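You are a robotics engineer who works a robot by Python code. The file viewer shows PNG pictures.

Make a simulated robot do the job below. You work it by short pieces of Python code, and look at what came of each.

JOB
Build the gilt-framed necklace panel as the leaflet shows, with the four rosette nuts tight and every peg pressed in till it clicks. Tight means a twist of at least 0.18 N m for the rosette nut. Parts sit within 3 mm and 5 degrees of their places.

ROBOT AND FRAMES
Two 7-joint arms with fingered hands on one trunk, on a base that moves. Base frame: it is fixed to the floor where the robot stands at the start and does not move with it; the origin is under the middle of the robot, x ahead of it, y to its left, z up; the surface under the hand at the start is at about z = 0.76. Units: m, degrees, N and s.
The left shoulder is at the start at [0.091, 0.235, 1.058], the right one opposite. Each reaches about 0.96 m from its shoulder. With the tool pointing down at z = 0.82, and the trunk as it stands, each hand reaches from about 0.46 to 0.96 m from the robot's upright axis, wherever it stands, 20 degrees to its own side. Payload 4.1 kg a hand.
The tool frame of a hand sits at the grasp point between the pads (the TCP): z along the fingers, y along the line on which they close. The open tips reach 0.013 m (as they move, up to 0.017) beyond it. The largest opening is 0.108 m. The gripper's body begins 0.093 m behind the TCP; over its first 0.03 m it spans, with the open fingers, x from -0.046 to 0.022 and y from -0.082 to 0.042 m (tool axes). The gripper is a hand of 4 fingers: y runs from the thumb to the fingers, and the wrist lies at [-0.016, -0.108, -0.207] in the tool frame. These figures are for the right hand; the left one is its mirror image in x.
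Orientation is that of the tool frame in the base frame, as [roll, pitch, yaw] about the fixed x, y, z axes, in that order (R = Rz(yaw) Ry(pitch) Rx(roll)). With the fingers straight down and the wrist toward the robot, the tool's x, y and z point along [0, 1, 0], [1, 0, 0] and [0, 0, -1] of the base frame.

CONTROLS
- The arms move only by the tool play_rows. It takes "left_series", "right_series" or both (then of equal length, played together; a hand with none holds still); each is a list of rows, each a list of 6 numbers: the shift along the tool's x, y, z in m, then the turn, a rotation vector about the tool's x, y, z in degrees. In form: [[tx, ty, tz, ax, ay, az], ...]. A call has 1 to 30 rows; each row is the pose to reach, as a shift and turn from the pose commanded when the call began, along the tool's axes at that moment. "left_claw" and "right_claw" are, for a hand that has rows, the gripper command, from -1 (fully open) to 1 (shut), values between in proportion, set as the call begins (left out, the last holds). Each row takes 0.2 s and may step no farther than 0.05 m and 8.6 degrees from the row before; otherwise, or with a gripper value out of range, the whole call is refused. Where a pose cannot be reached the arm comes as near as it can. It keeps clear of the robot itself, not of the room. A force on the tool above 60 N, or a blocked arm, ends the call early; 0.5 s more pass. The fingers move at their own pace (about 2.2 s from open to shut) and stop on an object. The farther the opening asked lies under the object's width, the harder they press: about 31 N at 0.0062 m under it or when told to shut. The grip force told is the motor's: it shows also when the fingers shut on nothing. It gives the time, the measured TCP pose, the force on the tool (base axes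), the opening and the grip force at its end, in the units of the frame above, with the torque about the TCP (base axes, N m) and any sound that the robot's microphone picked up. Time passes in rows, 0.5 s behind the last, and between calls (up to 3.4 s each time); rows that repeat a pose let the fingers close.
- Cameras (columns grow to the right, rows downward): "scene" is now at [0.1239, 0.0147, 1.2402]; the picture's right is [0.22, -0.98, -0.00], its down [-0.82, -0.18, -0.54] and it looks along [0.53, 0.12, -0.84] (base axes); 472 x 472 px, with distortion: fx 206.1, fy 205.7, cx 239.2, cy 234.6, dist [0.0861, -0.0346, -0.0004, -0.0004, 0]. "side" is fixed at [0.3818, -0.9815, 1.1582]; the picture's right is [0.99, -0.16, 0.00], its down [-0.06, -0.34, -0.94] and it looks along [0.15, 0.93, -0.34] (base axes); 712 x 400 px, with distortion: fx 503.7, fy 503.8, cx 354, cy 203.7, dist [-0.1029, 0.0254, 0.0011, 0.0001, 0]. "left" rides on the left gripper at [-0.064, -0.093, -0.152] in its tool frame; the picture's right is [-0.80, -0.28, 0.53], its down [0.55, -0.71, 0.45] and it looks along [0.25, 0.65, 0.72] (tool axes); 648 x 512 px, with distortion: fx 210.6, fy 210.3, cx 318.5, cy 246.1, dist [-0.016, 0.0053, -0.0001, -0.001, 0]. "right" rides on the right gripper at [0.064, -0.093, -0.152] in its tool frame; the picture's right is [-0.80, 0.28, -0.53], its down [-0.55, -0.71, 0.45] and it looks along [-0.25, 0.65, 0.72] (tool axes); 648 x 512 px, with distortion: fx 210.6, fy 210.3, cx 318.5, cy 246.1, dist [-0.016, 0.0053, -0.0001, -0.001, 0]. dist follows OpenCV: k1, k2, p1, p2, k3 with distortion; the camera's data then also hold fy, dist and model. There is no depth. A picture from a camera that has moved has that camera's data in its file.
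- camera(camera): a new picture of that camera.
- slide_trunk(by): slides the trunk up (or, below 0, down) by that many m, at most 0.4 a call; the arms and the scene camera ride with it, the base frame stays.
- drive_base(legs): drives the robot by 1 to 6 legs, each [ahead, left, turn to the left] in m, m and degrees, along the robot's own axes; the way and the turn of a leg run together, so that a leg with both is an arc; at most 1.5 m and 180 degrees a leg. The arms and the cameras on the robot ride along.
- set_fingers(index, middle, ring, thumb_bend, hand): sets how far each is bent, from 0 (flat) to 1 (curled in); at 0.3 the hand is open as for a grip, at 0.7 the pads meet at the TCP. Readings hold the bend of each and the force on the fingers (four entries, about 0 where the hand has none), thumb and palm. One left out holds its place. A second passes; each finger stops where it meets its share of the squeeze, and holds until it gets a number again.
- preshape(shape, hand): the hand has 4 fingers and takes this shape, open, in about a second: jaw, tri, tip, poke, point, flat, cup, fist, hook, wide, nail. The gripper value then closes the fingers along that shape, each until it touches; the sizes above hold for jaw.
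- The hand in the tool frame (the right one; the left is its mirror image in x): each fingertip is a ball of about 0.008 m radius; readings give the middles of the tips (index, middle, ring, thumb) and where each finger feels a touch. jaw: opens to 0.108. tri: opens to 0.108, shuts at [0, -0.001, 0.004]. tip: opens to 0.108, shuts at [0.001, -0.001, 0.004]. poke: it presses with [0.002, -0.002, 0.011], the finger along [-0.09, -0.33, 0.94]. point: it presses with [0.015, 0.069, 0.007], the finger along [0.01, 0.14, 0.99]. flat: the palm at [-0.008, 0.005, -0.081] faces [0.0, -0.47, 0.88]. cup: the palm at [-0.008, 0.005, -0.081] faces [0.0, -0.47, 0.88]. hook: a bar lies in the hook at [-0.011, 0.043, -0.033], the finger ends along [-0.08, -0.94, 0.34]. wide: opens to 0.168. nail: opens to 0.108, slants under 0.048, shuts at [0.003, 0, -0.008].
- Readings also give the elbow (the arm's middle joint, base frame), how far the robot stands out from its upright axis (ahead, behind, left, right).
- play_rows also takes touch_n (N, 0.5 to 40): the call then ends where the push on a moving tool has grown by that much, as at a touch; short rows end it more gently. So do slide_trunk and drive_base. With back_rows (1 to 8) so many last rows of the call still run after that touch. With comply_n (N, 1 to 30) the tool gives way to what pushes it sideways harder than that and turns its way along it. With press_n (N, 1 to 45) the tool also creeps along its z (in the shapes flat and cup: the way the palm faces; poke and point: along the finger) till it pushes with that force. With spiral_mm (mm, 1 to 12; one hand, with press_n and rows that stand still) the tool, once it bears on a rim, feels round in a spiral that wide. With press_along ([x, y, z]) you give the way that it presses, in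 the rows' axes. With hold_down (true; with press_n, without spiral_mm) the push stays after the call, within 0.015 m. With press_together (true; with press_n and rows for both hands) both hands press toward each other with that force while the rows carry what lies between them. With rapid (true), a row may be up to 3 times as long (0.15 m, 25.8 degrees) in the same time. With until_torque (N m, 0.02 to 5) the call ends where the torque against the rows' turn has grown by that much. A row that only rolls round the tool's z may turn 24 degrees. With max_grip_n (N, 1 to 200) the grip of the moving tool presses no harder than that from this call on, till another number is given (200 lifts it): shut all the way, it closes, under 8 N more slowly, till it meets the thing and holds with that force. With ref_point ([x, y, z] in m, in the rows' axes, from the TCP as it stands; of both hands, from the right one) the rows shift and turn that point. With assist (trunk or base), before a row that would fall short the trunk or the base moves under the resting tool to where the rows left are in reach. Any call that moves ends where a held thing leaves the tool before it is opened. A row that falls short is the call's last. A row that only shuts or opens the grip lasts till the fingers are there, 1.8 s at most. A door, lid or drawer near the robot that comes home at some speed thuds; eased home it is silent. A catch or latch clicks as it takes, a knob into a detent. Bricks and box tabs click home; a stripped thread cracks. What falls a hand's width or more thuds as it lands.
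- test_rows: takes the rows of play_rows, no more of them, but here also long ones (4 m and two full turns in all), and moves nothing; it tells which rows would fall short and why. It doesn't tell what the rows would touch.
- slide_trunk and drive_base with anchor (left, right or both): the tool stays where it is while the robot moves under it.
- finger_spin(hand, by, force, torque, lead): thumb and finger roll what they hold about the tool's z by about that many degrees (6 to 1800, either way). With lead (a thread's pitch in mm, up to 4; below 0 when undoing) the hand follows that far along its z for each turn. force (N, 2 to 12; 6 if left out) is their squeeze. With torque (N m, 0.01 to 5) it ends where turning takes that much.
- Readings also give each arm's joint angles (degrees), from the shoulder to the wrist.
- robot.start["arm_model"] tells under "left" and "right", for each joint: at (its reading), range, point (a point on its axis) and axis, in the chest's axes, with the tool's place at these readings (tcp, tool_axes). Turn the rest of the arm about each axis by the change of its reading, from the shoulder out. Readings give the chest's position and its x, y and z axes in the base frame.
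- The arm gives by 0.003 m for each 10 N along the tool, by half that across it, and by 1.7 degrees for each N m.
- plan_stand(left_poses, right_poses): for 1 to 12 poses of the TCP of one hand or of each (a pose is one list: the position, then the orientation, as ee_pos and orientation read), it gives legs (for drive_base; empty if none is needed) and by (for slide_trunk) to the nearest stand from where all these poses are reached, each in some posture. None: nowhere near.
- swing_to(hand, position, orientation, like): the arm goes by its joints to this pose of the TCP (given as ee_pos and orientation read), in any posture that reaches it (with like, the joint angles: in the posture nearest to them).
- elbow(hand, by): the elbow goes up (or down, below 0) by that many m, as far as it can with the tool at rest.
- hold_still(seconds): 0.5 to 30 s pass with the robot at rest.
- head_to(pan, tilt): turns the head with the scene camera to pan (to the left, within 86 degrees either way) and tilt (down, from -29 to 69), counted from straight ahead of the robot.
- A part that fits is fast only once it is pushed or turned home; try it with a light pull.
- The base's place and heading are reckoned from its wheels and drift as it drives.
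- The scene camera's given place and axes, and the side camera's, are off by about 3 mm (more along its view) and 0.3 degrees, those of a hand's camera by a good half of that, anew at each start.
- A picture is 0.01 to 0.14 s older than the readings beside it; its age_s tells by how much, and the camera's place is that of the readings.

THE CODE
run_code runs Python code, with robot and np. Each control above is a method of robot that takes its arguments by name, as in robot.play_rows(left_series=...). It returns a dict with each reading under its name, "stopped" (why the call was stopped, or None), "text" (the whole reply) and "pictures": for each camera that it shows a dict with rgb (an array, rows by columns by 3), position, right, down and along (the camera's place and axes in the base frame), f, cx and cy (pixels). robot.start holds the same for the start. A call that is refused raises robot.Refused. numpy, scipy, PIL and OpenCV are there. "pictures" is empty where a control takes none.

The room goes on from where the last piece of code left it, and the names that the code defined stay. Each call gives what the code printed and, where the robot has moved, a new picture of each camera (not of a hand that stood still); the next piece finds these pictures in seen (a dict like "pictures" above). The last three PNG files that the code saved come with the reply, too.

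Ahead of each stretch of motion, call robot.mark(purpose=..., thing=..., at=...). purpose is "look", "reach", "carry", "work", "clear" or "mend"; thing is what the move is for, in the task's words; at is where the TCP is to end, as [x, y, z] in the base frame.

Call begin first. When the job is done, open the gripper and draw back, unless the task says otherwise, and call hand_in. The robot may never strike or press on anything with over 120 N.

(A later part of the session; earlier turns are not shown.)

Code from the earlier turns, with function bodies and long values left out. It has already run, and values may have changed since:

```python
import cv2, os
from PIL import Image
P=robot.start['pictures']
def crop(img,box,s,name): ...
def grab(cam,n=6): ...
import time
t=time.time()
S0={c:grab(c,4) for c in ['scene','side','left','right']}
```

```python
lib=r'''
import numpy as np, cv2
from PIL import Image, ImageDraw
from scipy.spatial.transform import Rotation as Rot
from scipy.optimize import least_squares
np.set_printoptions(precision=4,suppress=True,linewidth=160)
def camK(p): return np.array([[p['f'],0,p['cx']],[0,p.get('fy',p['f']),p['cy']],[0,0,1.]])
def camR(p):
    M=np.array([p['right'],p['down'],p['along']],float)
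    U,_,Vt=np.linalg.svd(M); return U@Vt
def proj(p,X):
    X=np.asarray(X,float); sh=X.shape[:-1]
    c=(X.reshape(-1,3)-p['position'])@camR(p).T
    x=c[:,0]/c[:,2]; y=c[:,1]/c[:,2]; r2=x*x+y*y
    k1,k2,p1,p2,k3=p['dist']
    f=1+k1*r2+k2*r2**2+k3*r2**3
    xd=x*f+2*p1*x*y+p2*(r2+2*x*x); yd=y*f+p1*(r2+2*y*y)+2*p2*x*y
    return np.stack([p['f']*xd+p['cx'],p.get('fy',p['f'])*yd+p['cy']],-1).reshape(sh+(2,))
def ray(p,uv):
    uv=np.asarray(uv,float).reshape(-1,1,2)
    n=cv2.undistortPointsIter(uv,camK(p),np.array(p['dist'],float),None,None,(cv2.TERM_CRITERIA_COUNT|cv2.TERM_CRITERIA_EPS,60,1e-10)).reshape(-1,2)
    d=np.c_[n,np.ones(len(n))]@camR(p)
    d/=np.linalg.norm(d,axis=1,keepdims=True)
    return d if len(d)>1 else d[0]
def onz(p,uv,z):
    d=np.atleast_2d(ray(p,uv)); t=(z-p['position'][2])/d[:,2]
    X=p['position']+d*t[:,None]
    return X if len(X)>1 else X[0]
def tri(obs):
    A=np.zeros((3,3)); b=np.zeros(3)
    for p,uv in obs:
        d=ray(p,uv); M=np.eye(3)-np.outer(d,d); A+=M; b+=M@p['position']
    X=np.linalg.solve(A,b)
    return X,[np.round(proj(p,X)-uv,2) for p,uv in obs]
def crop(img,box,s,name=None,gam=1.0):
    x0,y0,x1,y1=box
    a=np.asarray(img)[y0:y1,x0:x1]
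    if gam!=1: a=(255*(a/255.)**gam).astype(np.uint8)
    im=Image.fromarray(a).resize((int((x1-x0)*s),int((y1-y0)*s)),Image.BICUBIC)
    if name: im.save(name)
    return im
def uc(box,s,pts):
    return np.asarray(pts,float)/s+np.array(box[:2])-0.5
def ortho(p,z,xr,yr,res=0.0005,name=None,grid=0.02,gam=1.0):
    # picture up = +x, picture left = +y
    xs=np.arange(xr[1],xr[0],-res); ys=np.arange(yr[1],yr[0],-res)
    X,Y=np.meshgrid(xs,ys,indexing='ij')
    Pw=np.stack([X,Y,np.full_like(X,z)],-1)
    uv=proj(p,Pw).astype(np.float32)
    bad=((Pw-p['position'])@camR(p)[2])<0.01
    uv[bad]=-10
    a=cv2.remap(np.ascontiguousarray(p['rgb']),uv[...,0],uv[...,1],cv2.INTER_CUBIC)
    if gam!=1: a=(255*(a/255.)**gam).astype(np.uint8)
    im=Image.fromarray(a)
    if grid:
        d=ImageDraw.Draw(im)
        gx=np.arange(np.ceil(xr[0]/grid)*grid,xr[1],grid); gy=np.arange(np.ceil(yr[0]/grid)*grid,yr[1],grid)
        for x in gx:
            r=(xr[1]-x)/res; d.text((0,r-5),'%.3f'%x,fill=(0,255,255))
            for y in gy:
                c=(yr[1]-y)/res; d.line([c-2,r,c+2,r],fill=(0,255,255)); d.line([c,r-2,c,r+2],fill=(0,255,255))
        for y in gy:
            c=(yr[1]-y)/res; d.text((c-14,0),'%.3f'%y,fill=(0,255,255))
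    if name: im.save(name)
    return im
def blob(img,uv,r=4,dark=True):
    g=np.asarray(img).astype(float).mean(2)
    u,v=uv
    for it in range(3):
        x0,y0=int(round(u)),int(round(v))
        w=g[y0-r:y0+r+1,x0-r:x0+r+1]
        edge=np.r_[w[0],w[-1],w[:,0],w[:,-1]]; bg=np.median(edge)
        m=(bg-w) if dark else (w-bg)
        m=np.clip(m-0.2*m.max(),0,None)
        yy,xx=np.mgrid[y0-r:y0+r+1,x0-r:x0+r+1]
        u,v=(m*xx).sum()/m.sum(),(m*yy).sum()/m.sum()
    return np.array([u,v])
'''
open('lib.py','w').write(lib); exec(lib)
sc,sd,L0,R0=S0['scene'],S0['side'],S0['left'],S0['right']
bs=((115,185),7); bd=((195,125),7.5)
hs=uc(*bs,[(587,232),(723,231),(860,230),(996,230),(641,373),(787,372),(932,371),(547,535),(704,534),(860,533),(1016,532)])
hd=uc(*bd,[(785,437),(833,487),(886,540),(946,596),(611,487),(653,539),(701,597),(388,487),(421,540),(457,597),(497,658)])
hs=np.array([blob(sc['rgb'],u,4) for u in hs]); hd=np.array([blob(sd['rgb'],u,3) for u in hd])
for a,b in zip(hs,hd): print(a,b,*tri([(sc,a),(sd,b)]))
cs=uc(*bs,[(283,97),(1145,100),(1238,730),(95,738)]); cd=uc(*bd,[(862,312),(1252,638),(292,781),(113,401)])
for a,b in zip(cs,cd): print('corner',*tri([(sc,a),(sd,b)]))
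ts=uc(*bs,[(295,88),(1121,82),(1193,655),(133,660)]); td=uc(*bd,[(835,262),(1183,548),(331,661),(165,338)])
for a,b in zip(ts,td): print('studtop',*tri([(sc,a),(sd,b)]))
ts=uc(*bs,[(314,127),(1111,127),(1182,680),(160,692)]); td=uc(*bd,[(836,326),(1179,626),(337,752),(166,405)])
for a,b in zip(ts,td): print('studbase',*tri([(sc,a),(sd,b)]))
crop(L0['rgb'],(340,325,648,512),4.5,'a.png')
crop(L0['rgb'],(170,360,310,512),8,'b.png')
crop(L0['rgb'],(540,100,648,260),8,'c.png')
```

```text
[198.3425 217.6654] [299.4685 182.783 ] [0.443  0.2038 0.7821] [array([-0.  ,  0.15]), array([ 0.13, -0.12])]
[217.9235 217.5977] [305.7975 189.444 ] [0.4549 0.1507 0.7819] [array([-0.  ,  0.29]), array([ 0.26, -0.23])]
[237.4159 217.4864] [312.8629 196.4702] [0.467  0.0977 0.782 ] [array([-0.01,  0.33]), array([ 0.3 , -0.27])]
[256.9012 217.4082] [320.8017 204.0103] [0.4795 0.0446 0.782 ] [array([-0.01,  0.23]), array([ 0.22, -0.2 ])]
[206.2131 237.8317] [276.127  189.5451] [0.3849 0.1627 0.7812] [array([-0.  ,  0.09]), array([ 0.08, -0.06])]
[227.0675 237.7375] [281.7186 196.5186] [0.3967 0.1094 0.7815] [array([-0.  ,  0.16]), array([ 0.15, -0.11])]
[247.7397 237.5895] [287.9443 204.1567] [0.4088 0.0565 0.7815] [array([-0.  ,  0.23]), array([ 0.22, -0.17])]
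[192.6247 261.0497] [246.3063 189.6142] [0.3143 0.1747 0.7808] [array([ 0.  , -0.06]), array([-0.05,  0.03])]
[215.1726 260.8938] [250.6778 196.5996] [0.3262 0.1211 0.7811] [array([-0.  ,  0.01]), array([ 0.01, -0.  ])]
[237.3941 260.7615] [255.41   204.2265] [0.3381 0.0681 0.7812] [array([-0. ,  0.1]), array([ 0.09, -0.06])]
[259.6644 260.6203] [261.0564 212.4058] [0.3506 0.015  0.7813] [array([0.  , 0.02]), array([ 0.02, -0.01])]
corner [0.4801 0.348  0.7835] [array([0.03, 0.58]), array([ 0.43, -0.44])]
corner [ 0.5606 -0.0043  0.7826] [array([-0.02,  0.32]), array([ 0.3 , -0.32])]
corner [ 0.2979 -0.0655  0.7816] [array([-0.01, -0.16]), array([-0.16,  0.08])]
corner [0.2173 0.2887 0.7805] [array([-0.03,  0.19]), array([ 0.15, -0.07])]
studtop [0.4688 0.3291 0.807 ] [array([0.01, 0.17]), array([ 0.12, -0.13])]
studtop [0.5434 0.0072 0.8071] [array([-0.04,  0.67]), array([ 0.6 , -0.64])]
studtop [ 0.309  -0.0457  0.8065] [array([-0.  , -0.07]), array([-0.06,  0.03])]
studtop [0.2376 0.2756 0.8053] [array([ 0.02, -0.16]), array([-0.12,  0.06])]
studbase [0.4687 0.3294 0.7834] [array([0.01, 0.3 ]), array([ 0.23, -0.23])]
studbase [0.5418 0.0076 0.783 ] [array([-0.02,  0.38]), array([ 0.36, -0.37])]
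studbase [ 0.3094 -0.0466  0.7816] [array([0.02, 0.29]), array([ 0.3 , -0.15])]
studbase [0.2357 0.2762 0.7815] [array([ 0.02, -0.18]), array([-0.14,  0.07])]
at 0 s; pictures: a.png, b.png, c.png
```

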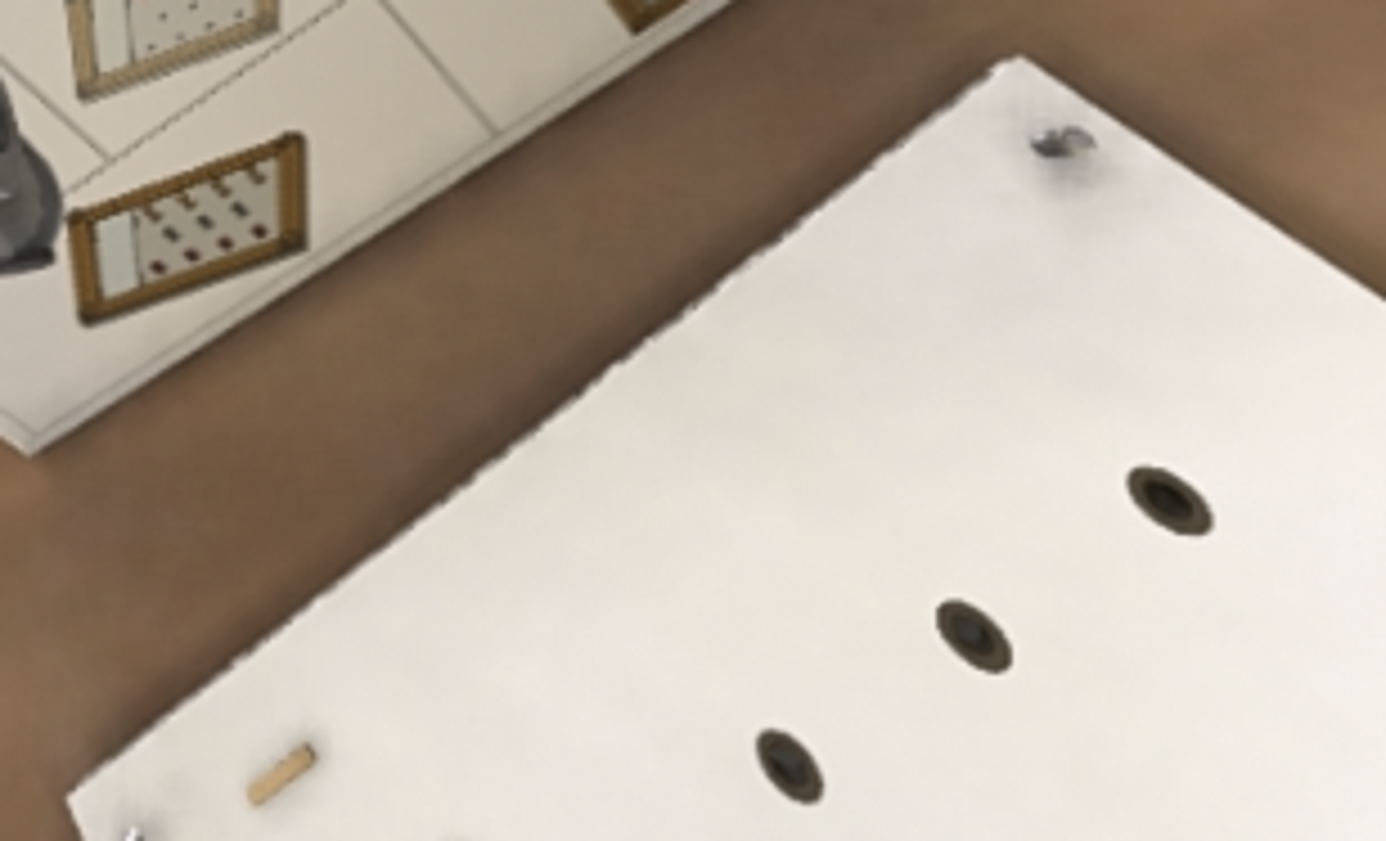

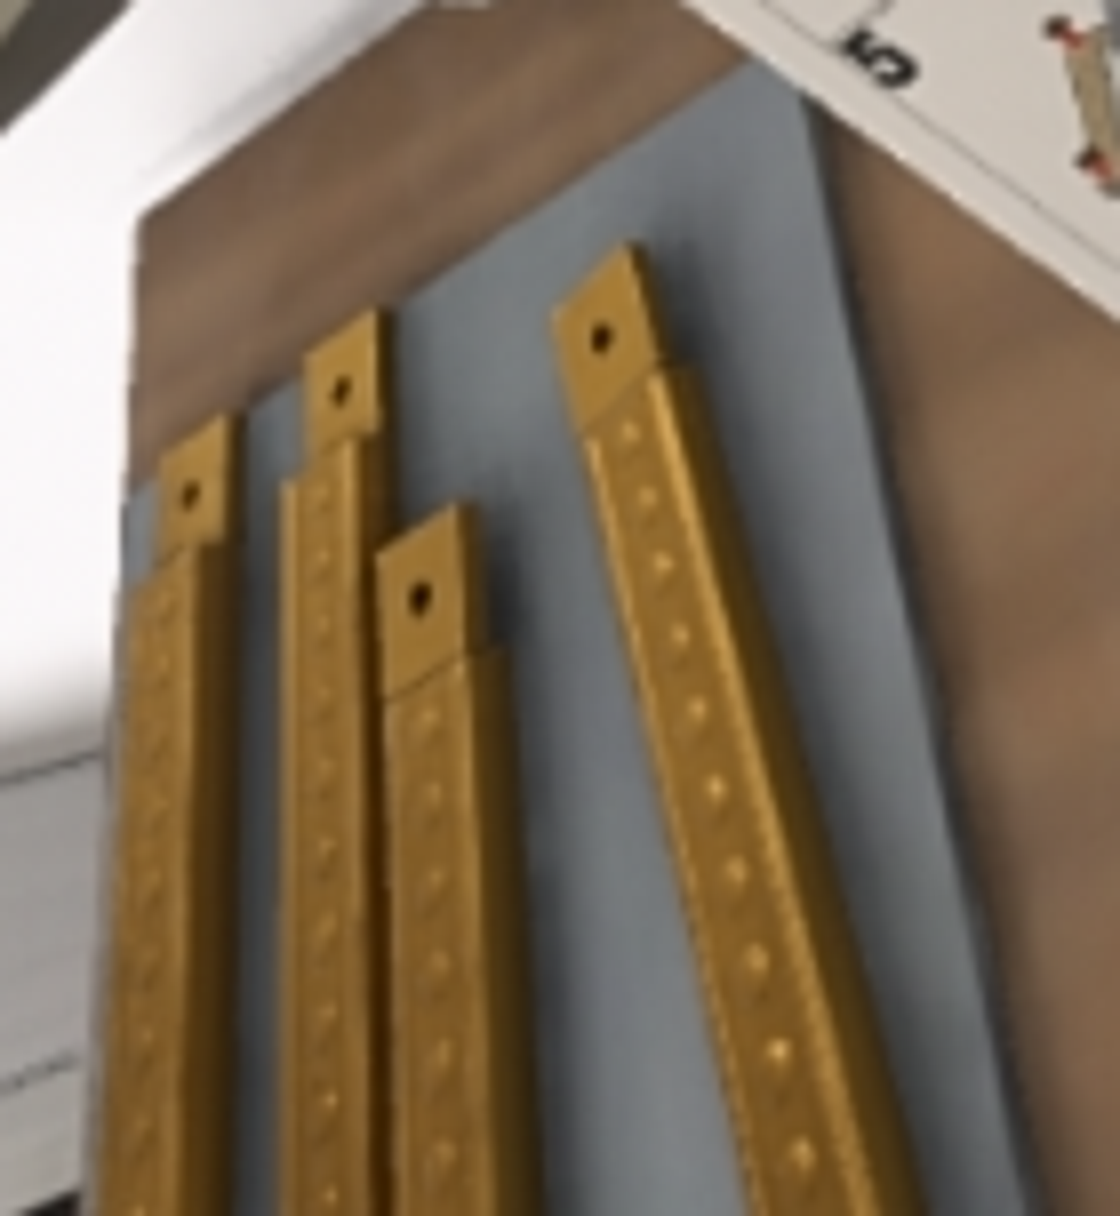

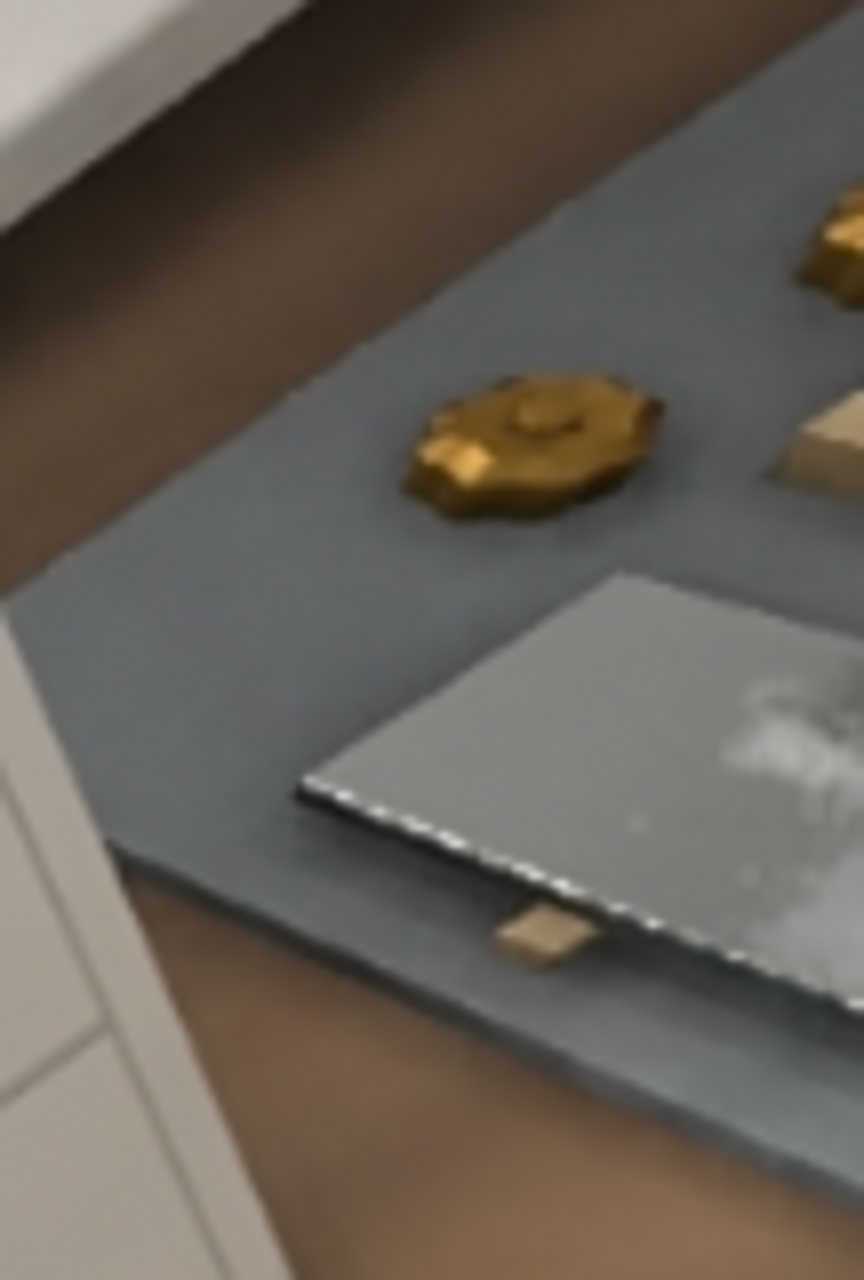

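```python
bsr=((315,150),8); bdr=((290,220),5); brr=((90,250),5.5); blr=((540,100),8)
def T(name,*o):
    X,e=tri([(p,uc(*b,uv)) for p,b,uv in o]); print(name,X,[list(x) for x in e]); return X
mc=[T('mir FL',(sc,bsr,(152,186)),(R0,brr,(615,88)),(L0,blr,(300,778))),
T('mir FR',(sc,bsr,(298,193)),(R0,brr,(771,158)),(L0,blr,(622,572)),(sd,bdr,(880,130))),
T('mir NR',(sc,bsr,(410,655)),(R0,brr,(366,903)),(sd,bdr,(283,206))),
T('mir NL',(sc,bsr,(221,642)),(R0,brr,(109,848)),(sd,bdr,(243,136)))]
mc=np.array(mc); print([np.linalg.norm(mc[i]-mc[i-1]) for i in range(4)])
T('nut0',(sc,bsr,(428,750)),(R0,brr,(252,1092)),(sd,bdr,(177,213)))
T('nut1',(sc,bsr,(1083,703)),(R0,brr,(1060,1012)),(sd,bdr,(495,522)))
T('nut2',(sc,bsr,(350,150)),(R0,brr,(866,120)),(sd,bdr,(991,150)),(L0,blr,(545,410)))
T('nut3',(R0,brr,(997,204)),(sd,bdr,(1060,226)))
pegtop={}
for n,a,b,c in [('g0',(533,160),(930,245),(918,107)),('r0',(643,200),(1028,308),(980,207)),('k0',(793,192),(1139,348),(1057,255)),
  ('r1',(560,328),(834,455),(716,173)),('k1',(716,323),(966,496),(777,215)),('g1',(875,315),(1095,540),(846,261)),('r2',(993,360),None,(913,381)),
  ('k2',(627,471),(731,701),(512,180)),('g2',(797,468),(888,747),(562,219)),('r3',(922,510),(1008,783),(616,337)),('g3',(1117,493),(1155,824),(681,372))]:
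    o=[(sc,bsr,a),(sd,bdr,c)]+([(R0,brr,b)] if b else [])
    pegtop[n]=T(n,*o)
T('emptyhole',(sc,bsr,(866,267)),(R0,brr,(1199,405)),(sd,bdr,(1126,422)))
T('holderNL',(sc,bsr,(497,588)),(R0,brr,(581,775)),(sd,bdr,(413,246)))
T('holderNR',(sc,bsr,(1131,636)),(R0,brr,(1143,922)),(sd,bdr,(620,567)))
T('holderFL',(sc,bsr,(392,195)),(R0,brr,(864,192)),(sd,bdr,(940,179)))
T('matNL',(sc,bsr,(178,845)),(sd,bdr,(38,174)))
T('matFL',(sc,bsr,(78,100)),(sd,bdr,(955,67)))
bsl=((20,125),8); bll=((170,360),8)
T('S1far',(sc,bsl,(819,200)),(L0,bll,(601,338)))
T('S2far',(sc,bsl,(609,226)),(L0,bll,(420,597)))
T('L1far',(sc,bsl,(600,141)),(L0,bll,(341,389)))
T('L2far',(sc,bsl,(447,131)),(L0,bll,(191,493)))
for uv in [(653,621),(258,661)]: print(onz(sc,uc(*bsl,uv),0.779))
ortho(sc,0.7815,(0.19,0.60),(-0.10,0.38),0.0004,'a.png')
ortho(sc,0.779,(0.25,0.72),(0.38,0.85),0.0004,'b.png')
ortho(L0,0.779,(0.25,0.72),(0.38,0.85),0.0004,'c.png')
```

```text
mir FL [ 0.7029 -0.1601  0.7866] [[np.float64(-0.14), np.float64(0.21)], [np.float64(0.05), np.float64(-0.34)], [np.float64(0.57), np.float64(-0.27)]]
mir FR [ 0.7092 -0.2165  0.7852] [[np.float64(0.36), np.float64(0.7)], [np.float64(-0.17), np.float64(-0.35)], [np.float64(-1.13), np.float64(-0.07)], [np.float64(0.1), np.float64(-0.67)]]
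mir NR [ 0.4921 -0.2386  0.7838] [[np.float64(0.25), np.float64(0.51)], [np.float64(0.11), np.float64(-0.84)], [np.float64(0.17), np.float64(-0.41)]]
mir NL [ 0.4863 -0.1818  0.7829] [[np.float64(0.39), np.float64(0.24)], [np.float64(-0.42), np.float64(-0.72)], [np.float64(0.03), np.float64(-0.0)]]
[np.float64(0.21774998845730087), np.float64(0.05675598305604798), np.float64(0.21814681610729084), np.float64(0.05710994119753979)]
nut0 [ 0.4566 -0.2401  0.7842] [[np.float64(0.23), np.float64(0.18)], [np.float64(-0.24), np.float64(-0.33)], [np.float64(0.13), np.float64(-0.06)]]
nut1 [ 0.5188 -0.4326  0.7838] [[np.float64(-0.36), np.float64(-0.14)], [np.float64(0.25), np.float64(0.35)], [np.float64(-0.08), np.float64(0.08)]]
nut2 [ 0.7418 -0.2383  0.7847] [[np.float64(0.55), np.float64(0.26)], [np.float64(0.24), np.float64(-0.38)], [np.float64(0.05), np.float64(-0.58)], [np.float64(-1.15), np.float64(1.22)]]
nut3 [ 0.739  -0.2992  0.7844] [[np.float64(0.19), np.float64(-0.2)], [np.float64(-0.33), np.float64(0.14)]]
g0 [ 0.6954 -0.2777  0.8221] [[np.float64(-0.06), np.float64(0.62)], [np.float64(0.05), np.float64(-0.57)], [np.float64(0.29), np.float64(-0.5)]]
r0 [ 0.6992 -0.3227  0.8077] [[np.float64(-0.07), np.float64(0.71)], [np.float64(0.05), np.float64(-0.67)], [np.float64(0.32), np.float64(-0.57)]]
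k0 [ 0.7041 -0.3674  0.8141] [[np.float64(-0.51), np.float64(0.9)], [np.float64(0.21), np.float64(-1.05)], [np.float64(0.63), np.float64(-0.32)]]
r1 [ 0.6254 -0.2854  0.8081] [[np.float64(-0.16), np.float64(0.68)], [np.float64(0.32), np.float64(-0.78)], [np.float64(0.33), np.float64(-0.33)]]
k1 [ 0.6303 -0.3296  0.8148] [[np.float64(-0.57), np.float64(0.63)], [np.float64(0.36), np.float64(-0.88)], [np.float64(0.61), np.float64(0.06)]]
g1 [ 0.635  -0.3742  0.8219] [[np.float64(-0.39), np.float64(0.85)], [np.float64(0.27), np.float64(-1.01)], [np.float64(0.54), np.float64(-0.4)]]
r2 [ 0.6387 -0.4204  0.8082] [[np.float64(-0.11), np.float64(0.46)], [np.float64(0.61), np.float64(-0.67)]]
k2 [ 0.5563 -0.2922  0.8143] [[np.float64(-0.42), np.float64(0.49)], [np.float64(0.15), np.float64(-0.67)], [np.float64(0.7), np.float64(-0.13)]]
g2 [ 0.5604 -0.3366  0.8223] [[np.float64(-0.33), np.float64(0.4)], [np.float64(0.04), np.float64(-0.51)], [np.float64(0.54), np.float64(-0.21)]]
r3 [ 0.565  -0.3816  0.8075] [[np.float64(-0.72), np.float64(0.4)], [np.float64(0.07), np.float64(-0.62)], [np.float64(0.82), np.float64(0.09)]]
g3 [ 0.5695 -0.4265  0.8217] [[np.float64(-0.71), np.float64(0.55)], [np.float64(0.05), np.float64(-0.72)], [np.float64(0.81), np.float64(-0.11)]]
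emptyhole [ 0.7085 -0.4122  0.7832] [[np.float64(-0.56), np.float64(0.73)], [np.float64(0.54), np.float64(-0.07)], [np.float64(0.38), np.float64(-0.99)]]
holderNL [ 0.5296 -0.2695  0.7811] [[np.float64(0.08), np.float64(0.16)], [np.float64(0.07), np.float64(-0.31)], [np.float64(-0.02), np.float64(-0.13)]]
holderNR [ 0.5476 -0.4538  0.7824] [[np.float64(-0.91), np.float64(0.74)], [np.float64(0.98), np.float64(0.01)], [np.float64(0.41), np.float64(-1.07)]]
holderFL [ 0.7178 -0.2518  0.7822] [[np.float64(0.06), np.float64(0.83)], [np.float64(0.18), np.float64(-0.68)], [np.float64(0.21), np.float64(-0.76)]]
matNL [ 0.4147 -0.1708  0.7687] [[np.float64(0.01), np.float64(0.18)], [np.float64(0.22), np.float64(-0.15)]]
matFL [ 0.7726 -0.1369  0.7702] [[np.float64(-0.05), np.float64(0.24)], [np.float64(0.23), np.float64(-0.32)]]
S1far [0.6608 0.5452 0.7865] [[np.float64(0.79), np.float64(0.54)], [np.float64(-1.24), np.float64(0.46)]]
S2far [0.6231 0.6176 0.7865] [[np.float64(0.9), np.float64(0.63)], [np.float64(-1.41), np.float64(0.53)]]
L1far [0.6829 0.6636 0.7792] [[np.float64(0.93), np.float64(0.71)], [np.float64(-1.42), np.float64(0.44)]]
L2far [0.6767 0.7357 0.7765] [[np.float64(0.71), np.float64(0.55)], [np.float64(-1.07), np.float64(0.31)]]
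[0.4373 0.4921 0.779 ]
[0.3904 0.6095 0.779 ]
at 0 s; pictures: a.png, b.png, c.png
```

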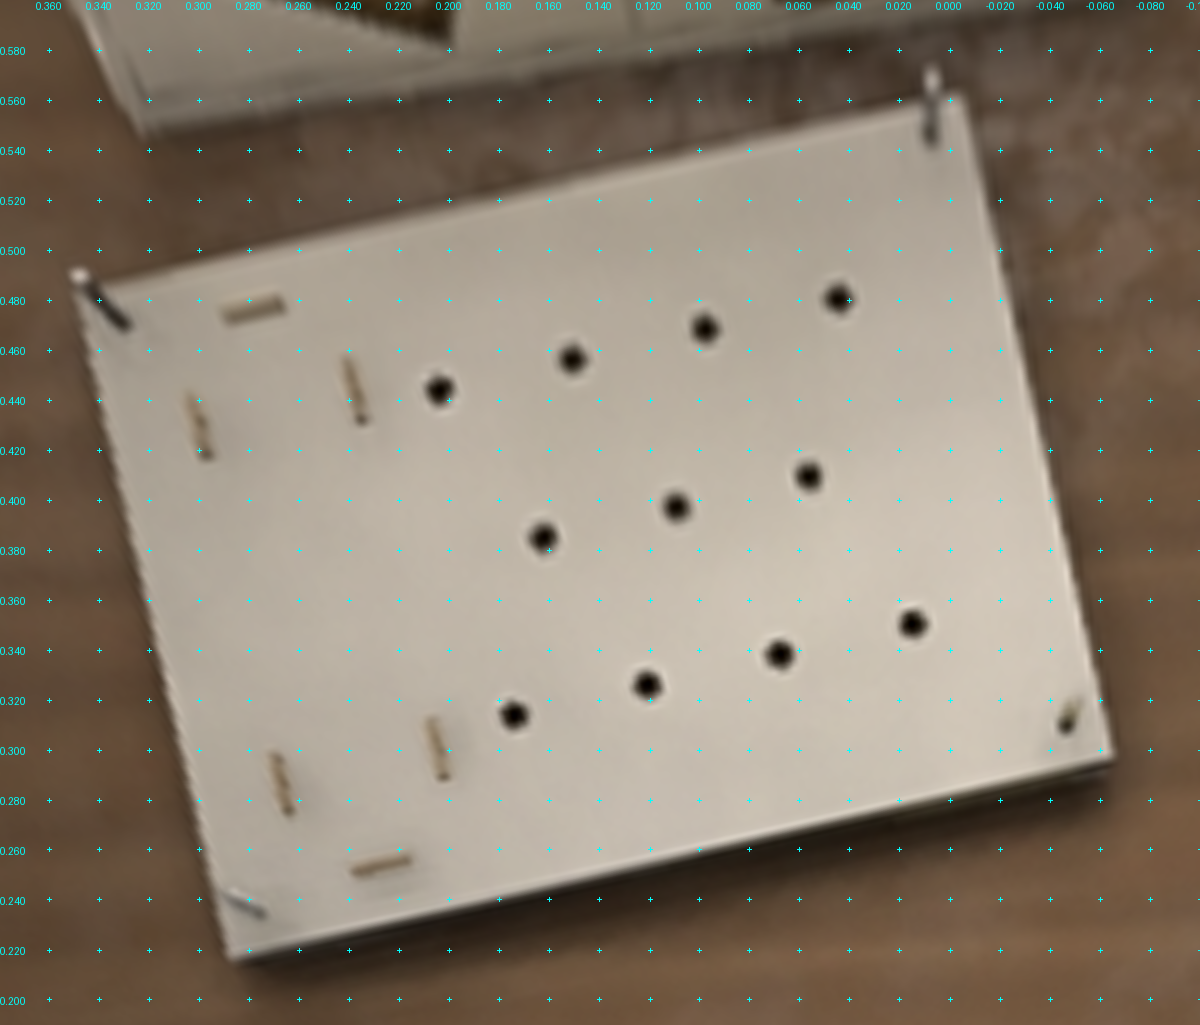

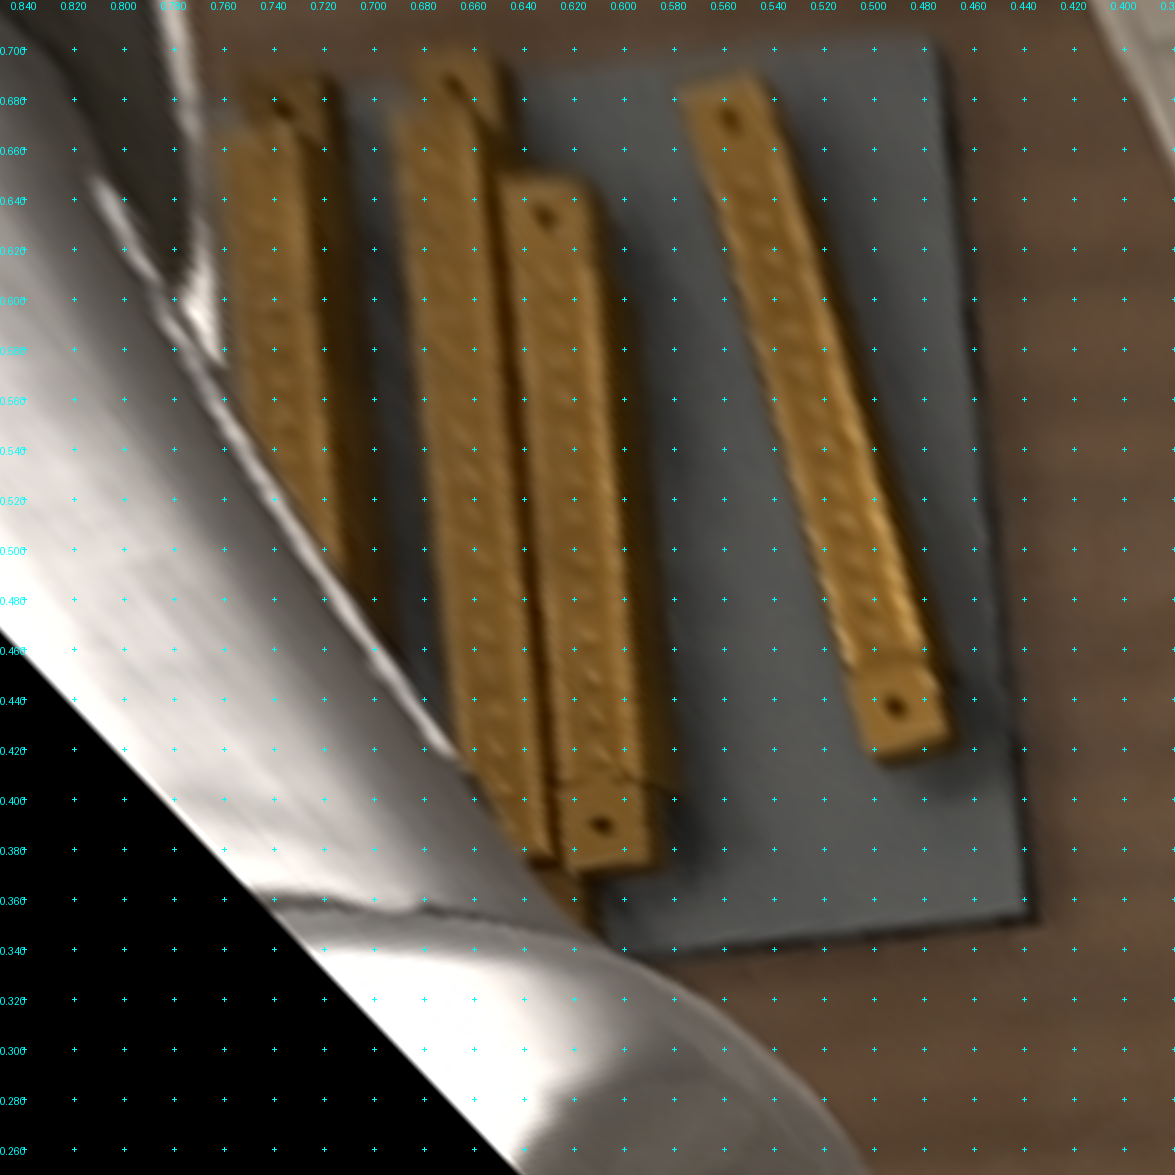

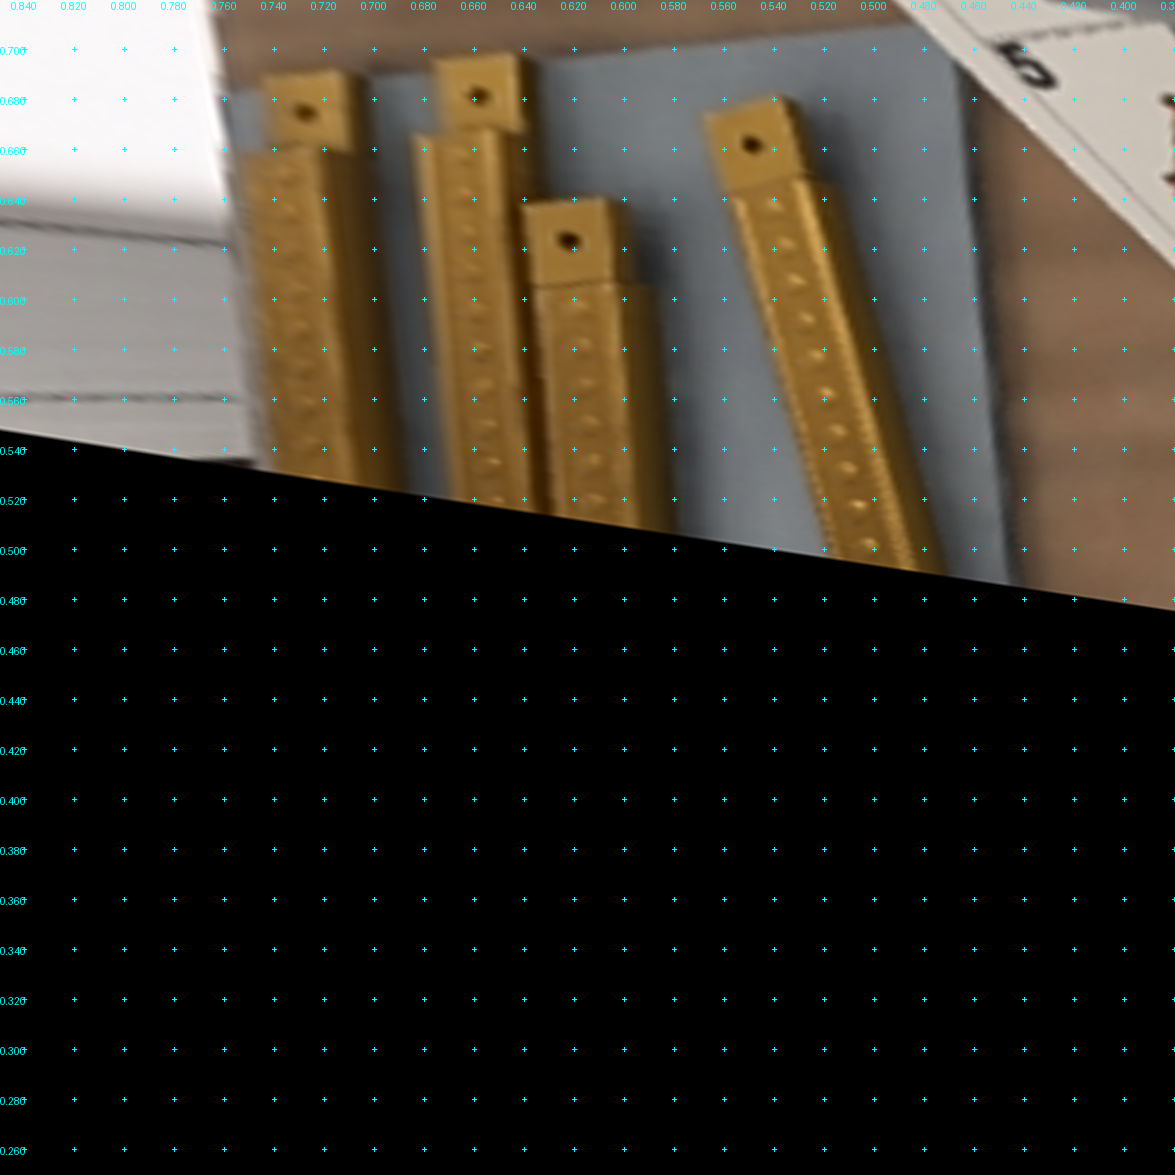

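```python
lib2=r'''
AM=robot.start['arm_model']
def Rh(h,tilt=0,roll=0):
    # tool pointing down, tool y heading h (deg); tilt about tool x
    return Rot.from_euler('xyz',[180,0,h+90],degrees=True).as_matrix()@Rot.from_rotvec(np.radians([tilt,roll,0])).as_matrix()
def rpy(R): return Rot.from_matrix(R).as_euler('xyz',degrees=True)
def Rof(o): return Rot.from_euler('xyz',o,degrees=True).as_matrix()
def pose6(p,R): return [float(x) for x in p]+[float(x) for x in rpy(R)]
def rodr(a,t):
    K=np.array([[0,-a[2],a[1]],[a[2],0,-a[0]],[-a[1],a[0],0]]); return np.eye(3)+np.sin(t)*K+(1-np.cos(t))*K@K
def fk(hand,q):
    m=AM[hand]; R=np.eye(3); t=np.zeros(3); pts=[]; axs=[]
    for i in range(7):
        a=np.array(m['axis'][i]); a=a/np.linalg.norm(a); c=np.array(m['point'][i])
        pts.append(R@c+t); axs.append(R@a)
        Ri=rodr(a,np.radians(q[i]-m['at'][i])); ti=c-Ri@c
        t=R@ti+t; R=R@Ri
    return R@np.array(m['tcp'])+t, R@np.array(m['tool_axes']).T, np.array(pts), np.array(axs)
def ik(hand,p,R,q0,n=60,margin=3):
    rg=np.array(AM[hand]['range']); q=np.array(q0,float)
    for it in range(n):
        pp,RR,pts,axs=fk(hand,q)
        e=np.r_[p-pp,0.3*Rot.from_matrix(R@RR.T).as_rotvec()]
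        if np.linalg.norm(e)<3e-4: break
        J=np.r_[np.cross(axs,pp-pts).T,0.3*axs.T]
        act=np.ones(7,bool)
        for k in range(3):
            Ja=J*act
            dq=np.degrees(Ja.T@np.linalg.solve(Ja@Ja.T+1e-4*np.eye(6),e))
            hit=((q+dq<rg[:,0]+margin)&(dq<0)|(q+dq>rg[:,1]-margin)&(dq>0))&act&((q<=rg[:,0]+margin+1e-6)|(q>=rg[:,1]-margin-1e-6))
            if not hit.any(): break
            act&=~hit
        dq*=min(1,15/np.abs(dq).max())
        q=np.clip(q+dq,rg[:,0]+margin,rg[:,1]-margin)
    return q,np.linalg.norm(e)
'''
open('lib2.py','w').write(lib2); exec(lib2)
for h in ['left','right']:
    p,R,pts,axs=fk(h,AM[h]['at']); print(pts, np.linalg.norm(pts[3]-pts[1]),np.linalg.norm(pts[5]-pts[3]), R.T@(pts[5]-p), R.T@(pts[6]-p),R.T@axs[6])
PC=np.array([0.389,0.1417]); PA=12.8
def pan(u,v,z=0.7815):
    a=np.radians(PA); return np.array([PC[0]+u*np.cos(a)-v*np.sin(a),PC[1]+u*np.sin(a)+v*np.cos(a),z])
def ps(**k):
    r=robot.plan_stand(**k); return r['text']
print('mirror pick',ps(right_poses=[pose6([0.598,-0.199,0.79],Rh(95.9))]))
print('mirror pick+place',ps(right_poses=[pose6([0.598,-0.199,0.79],Rh(95.9)),pose6(pan(0,0.113,0.79),Rh(102.8))]))
for hh in (-85,95):
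    lp=[pose6([0.512,0.718,0.785],Rh(hh)),pose6([0.518,0.645,0.785],Rh(hh)),pose6([0.505,0.603,0.785],Rh(hh)),pose6([0.545,0.515,0.785],Rh(hh+9)),
    pose6(pan(0.12,0,0.8),Rh(12.8)),pose6(pan(-0.12,0,0.8),Rh(12.8)),pose6(pan(0,0.165,0.8),Rh(hh+8)),pose6(pan(0,-0.165,0.8),Rh(hh+8))]
    print('rails',hh,ps(left_poses=lp))
rp=[pose6([0.742,-0.238,0.785],Rh(0)),pose6([0.739,-0.3,0.785],Rh(0)),pose6([0.704,-0.367,0.81],Rh(0)),pose6([0.519,-0.433,0.785],Rh(0)),pose6(pan(.12,.165,.81),Rh(30)),pose6(pan(-.12,.165,.81),Rh(40)),pose6(pan(-.12,-.165,.81),Rh(20))]
print('nuts',ps(right_poses=rp))
# leaflet corners
print(T('leafBL',(sc,((150,55),6),(134,782)),(L0,((210,60),3.2),(440,1172))))
print(T('leafBR',(sc,((150,55),6),(937,828)),(L0,((210,60),3.2),(1190,683))))
print(T('leafTR',(sc,((150,55),6),(1088,65)),(L0,((210,60),3.2),(898,24))))
print(tri([(sc,uc((150,55),6,(38,33))),(sd,(391.5,75))]))
```

```text
[[ 0.0654  0.1662  0.0005]
 [ 0.086   0.2354  0.0149]
 [ 0.1774  0.3044  0.0052]
 [ 0.408   0.4443 -0.0015]
 [ 0.4532  0.3606  0.0542]
 [ 0.5318  0.1943  0.1984]
 [ 0.5652  0.1943  0.1547]] 0.3841772637728578 0.3432003059439196 [ 0.0162 -0.1082 -0.2069] [ 0.0162 -0.0751 -0.163 ] [ 0.     -0.6018 -0.7987]
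[[ 0.0654 -0.1651  0.0007]
 [ 0.0864 -0.2338  0.0165]
 [ 0.1515 -0.3277  0.0288]
 [ 0.324  -0.5301  0.0746]
 [ 0.4059 -0.4883  0.1354]
 [ 0.5049 -0.2982  0.2287]
 [ 0.5383 -0.2982  0.185 ]] 0.3842174644651125 0.33203799481384655 [-0.0162 -0.1082 -0.2069] [-0.0162 -0.0752 -0.163 ] [0.0001 0.6018 0.7987]
mirror pick legs: []
by: 0.0
mirror pick+place legs: []
by: 0.0
rails -85 legs: [[-0.075, 0.3, 0.0]]
by: 0.0
rails 95 legs: [[-0.075, 0.075, 0.0]]
by: 0.0
nuts legs: [[0.0, 0.0, 15.0]]
by: 0.2
leafBL [0.5591 0.3302 0.7685] [[np.float64(0.86), np.float64(0.32)], [np.float64(-1.38), np.float64(0.88)]]
[0.5591 0.3302 0.7685]
leafBR [ 0.6153 -0.0836  0.7718] [[np.float64(-0.11), np.float64(0.04)], [np.float64(0.21), np.float64(-0.2)]]
[ 0.6153 -0.0836  0.7718]
leafTR [ 0.7588 -0.0601  1.0324] [[np.float64(-0.39), np.float64(0.52)], [np.float64(0.42), np.float64(-1.52)]]
[ 0.7588 -0.0601  1.0324]
(array([0.7063, 0.3543, 1.0267]), [array([0.35, 2.23]), array([ 0.52, -1.48])])
at 0 s; pictures: scene, side
```

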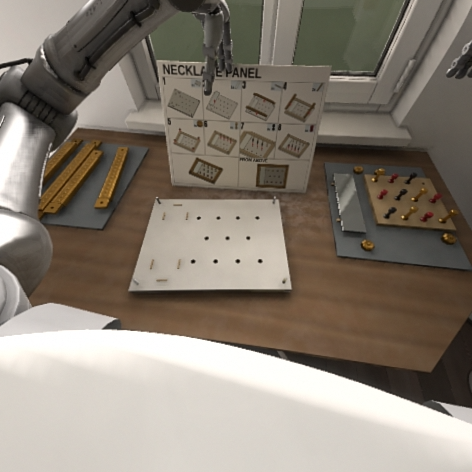

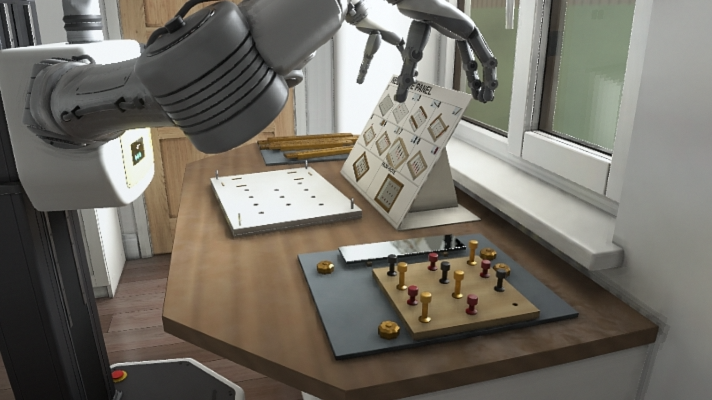

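```python
lib3=r'''
ST=dict(robot.start)
def upd(r):
    for k,v in r.items():
        if k not in('pictures','text'): ST[k]=v
    return r
def cur(hand): return np.array(ST[hand+'_ee_pos'],float),Rof(ST[hand+'_orientation'])
def rel(p0,R0,p,R):
    return [float(x) for x in np.r_[R0.T@(np.asarray(p)-p0),np.degrees(Rot.from_matrix(R0.T@R).as_rotvec())]]
def emu(p,R,stand):
    bx,by,bt,dz=stand
    Rz=Rot.from_euler('z',-bt,degrees=True).as_matrix()
    return Rz@(np.asarray(p)-[bx,by,dz])+[0.004,-0.001,0],Rz@R
def test(hand,wps,stand=None):
    p0,R0=cur(hand)
    rows=[rel(p0,R0,*(emu(p,R,stand) if stand is not None else (np.asarray(p),R))) for p,R in wps]
    return robot.test_rows(**{hand+'_series':rows})
'''
open('lib3.py','w').write(lib3); exec(lib3)
up=np.array([0,0,0.08])
stand=(-0.08,0.08,0,0.18)
L2c=np.array([0.512,0.718,0.785])
r=test('left',[(L2c+2*up,Rh(95)),(L2c,Rh(95)),(L2c+up,Rh(95)),(pan(-0.12,0,0.87),Rh(12.8)),(pan(-0.12,0,0.79),Rh(12.8))],stand)
print(r)
```

```text
{'stopped': None, 'text': 'left hand would fall short: row 4, 5 (row 4: joint 4, 6 at its end (1 is at the shoulder); short by 0.247 m and 31.0 degrees; another posture of the arm reaches the last pose; with assist the robot looks for a place from which the rows are in reach)\nleft fingertips at the last pose, as now bent (base frame): [[0.416, 0.04, 0.607], [0.413, 0.059, 0.607], [0.409, 0.077, 0.611], [0.293, 0.029, 0.608]]', 'left hand would fall short': 'row 4, 5 (row 4: joint 4, 6 at its end (1 is at the shoulder); short by 0.247 m and 31.0 degrees; another posture of the arm reaches the last pose; with assist the robot looks for a place from which the rows are in reach)', 'left fingertips at the last pose, as now bent (base frame)': [[0.416, 0.04, 0.607], [0.413, 0.059, 0.607], [0.409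, 0.077, 0.611], [0.293, 0.029, 0.608]], 'pictures': {}}
at 0 s; pictures: scene, side
```

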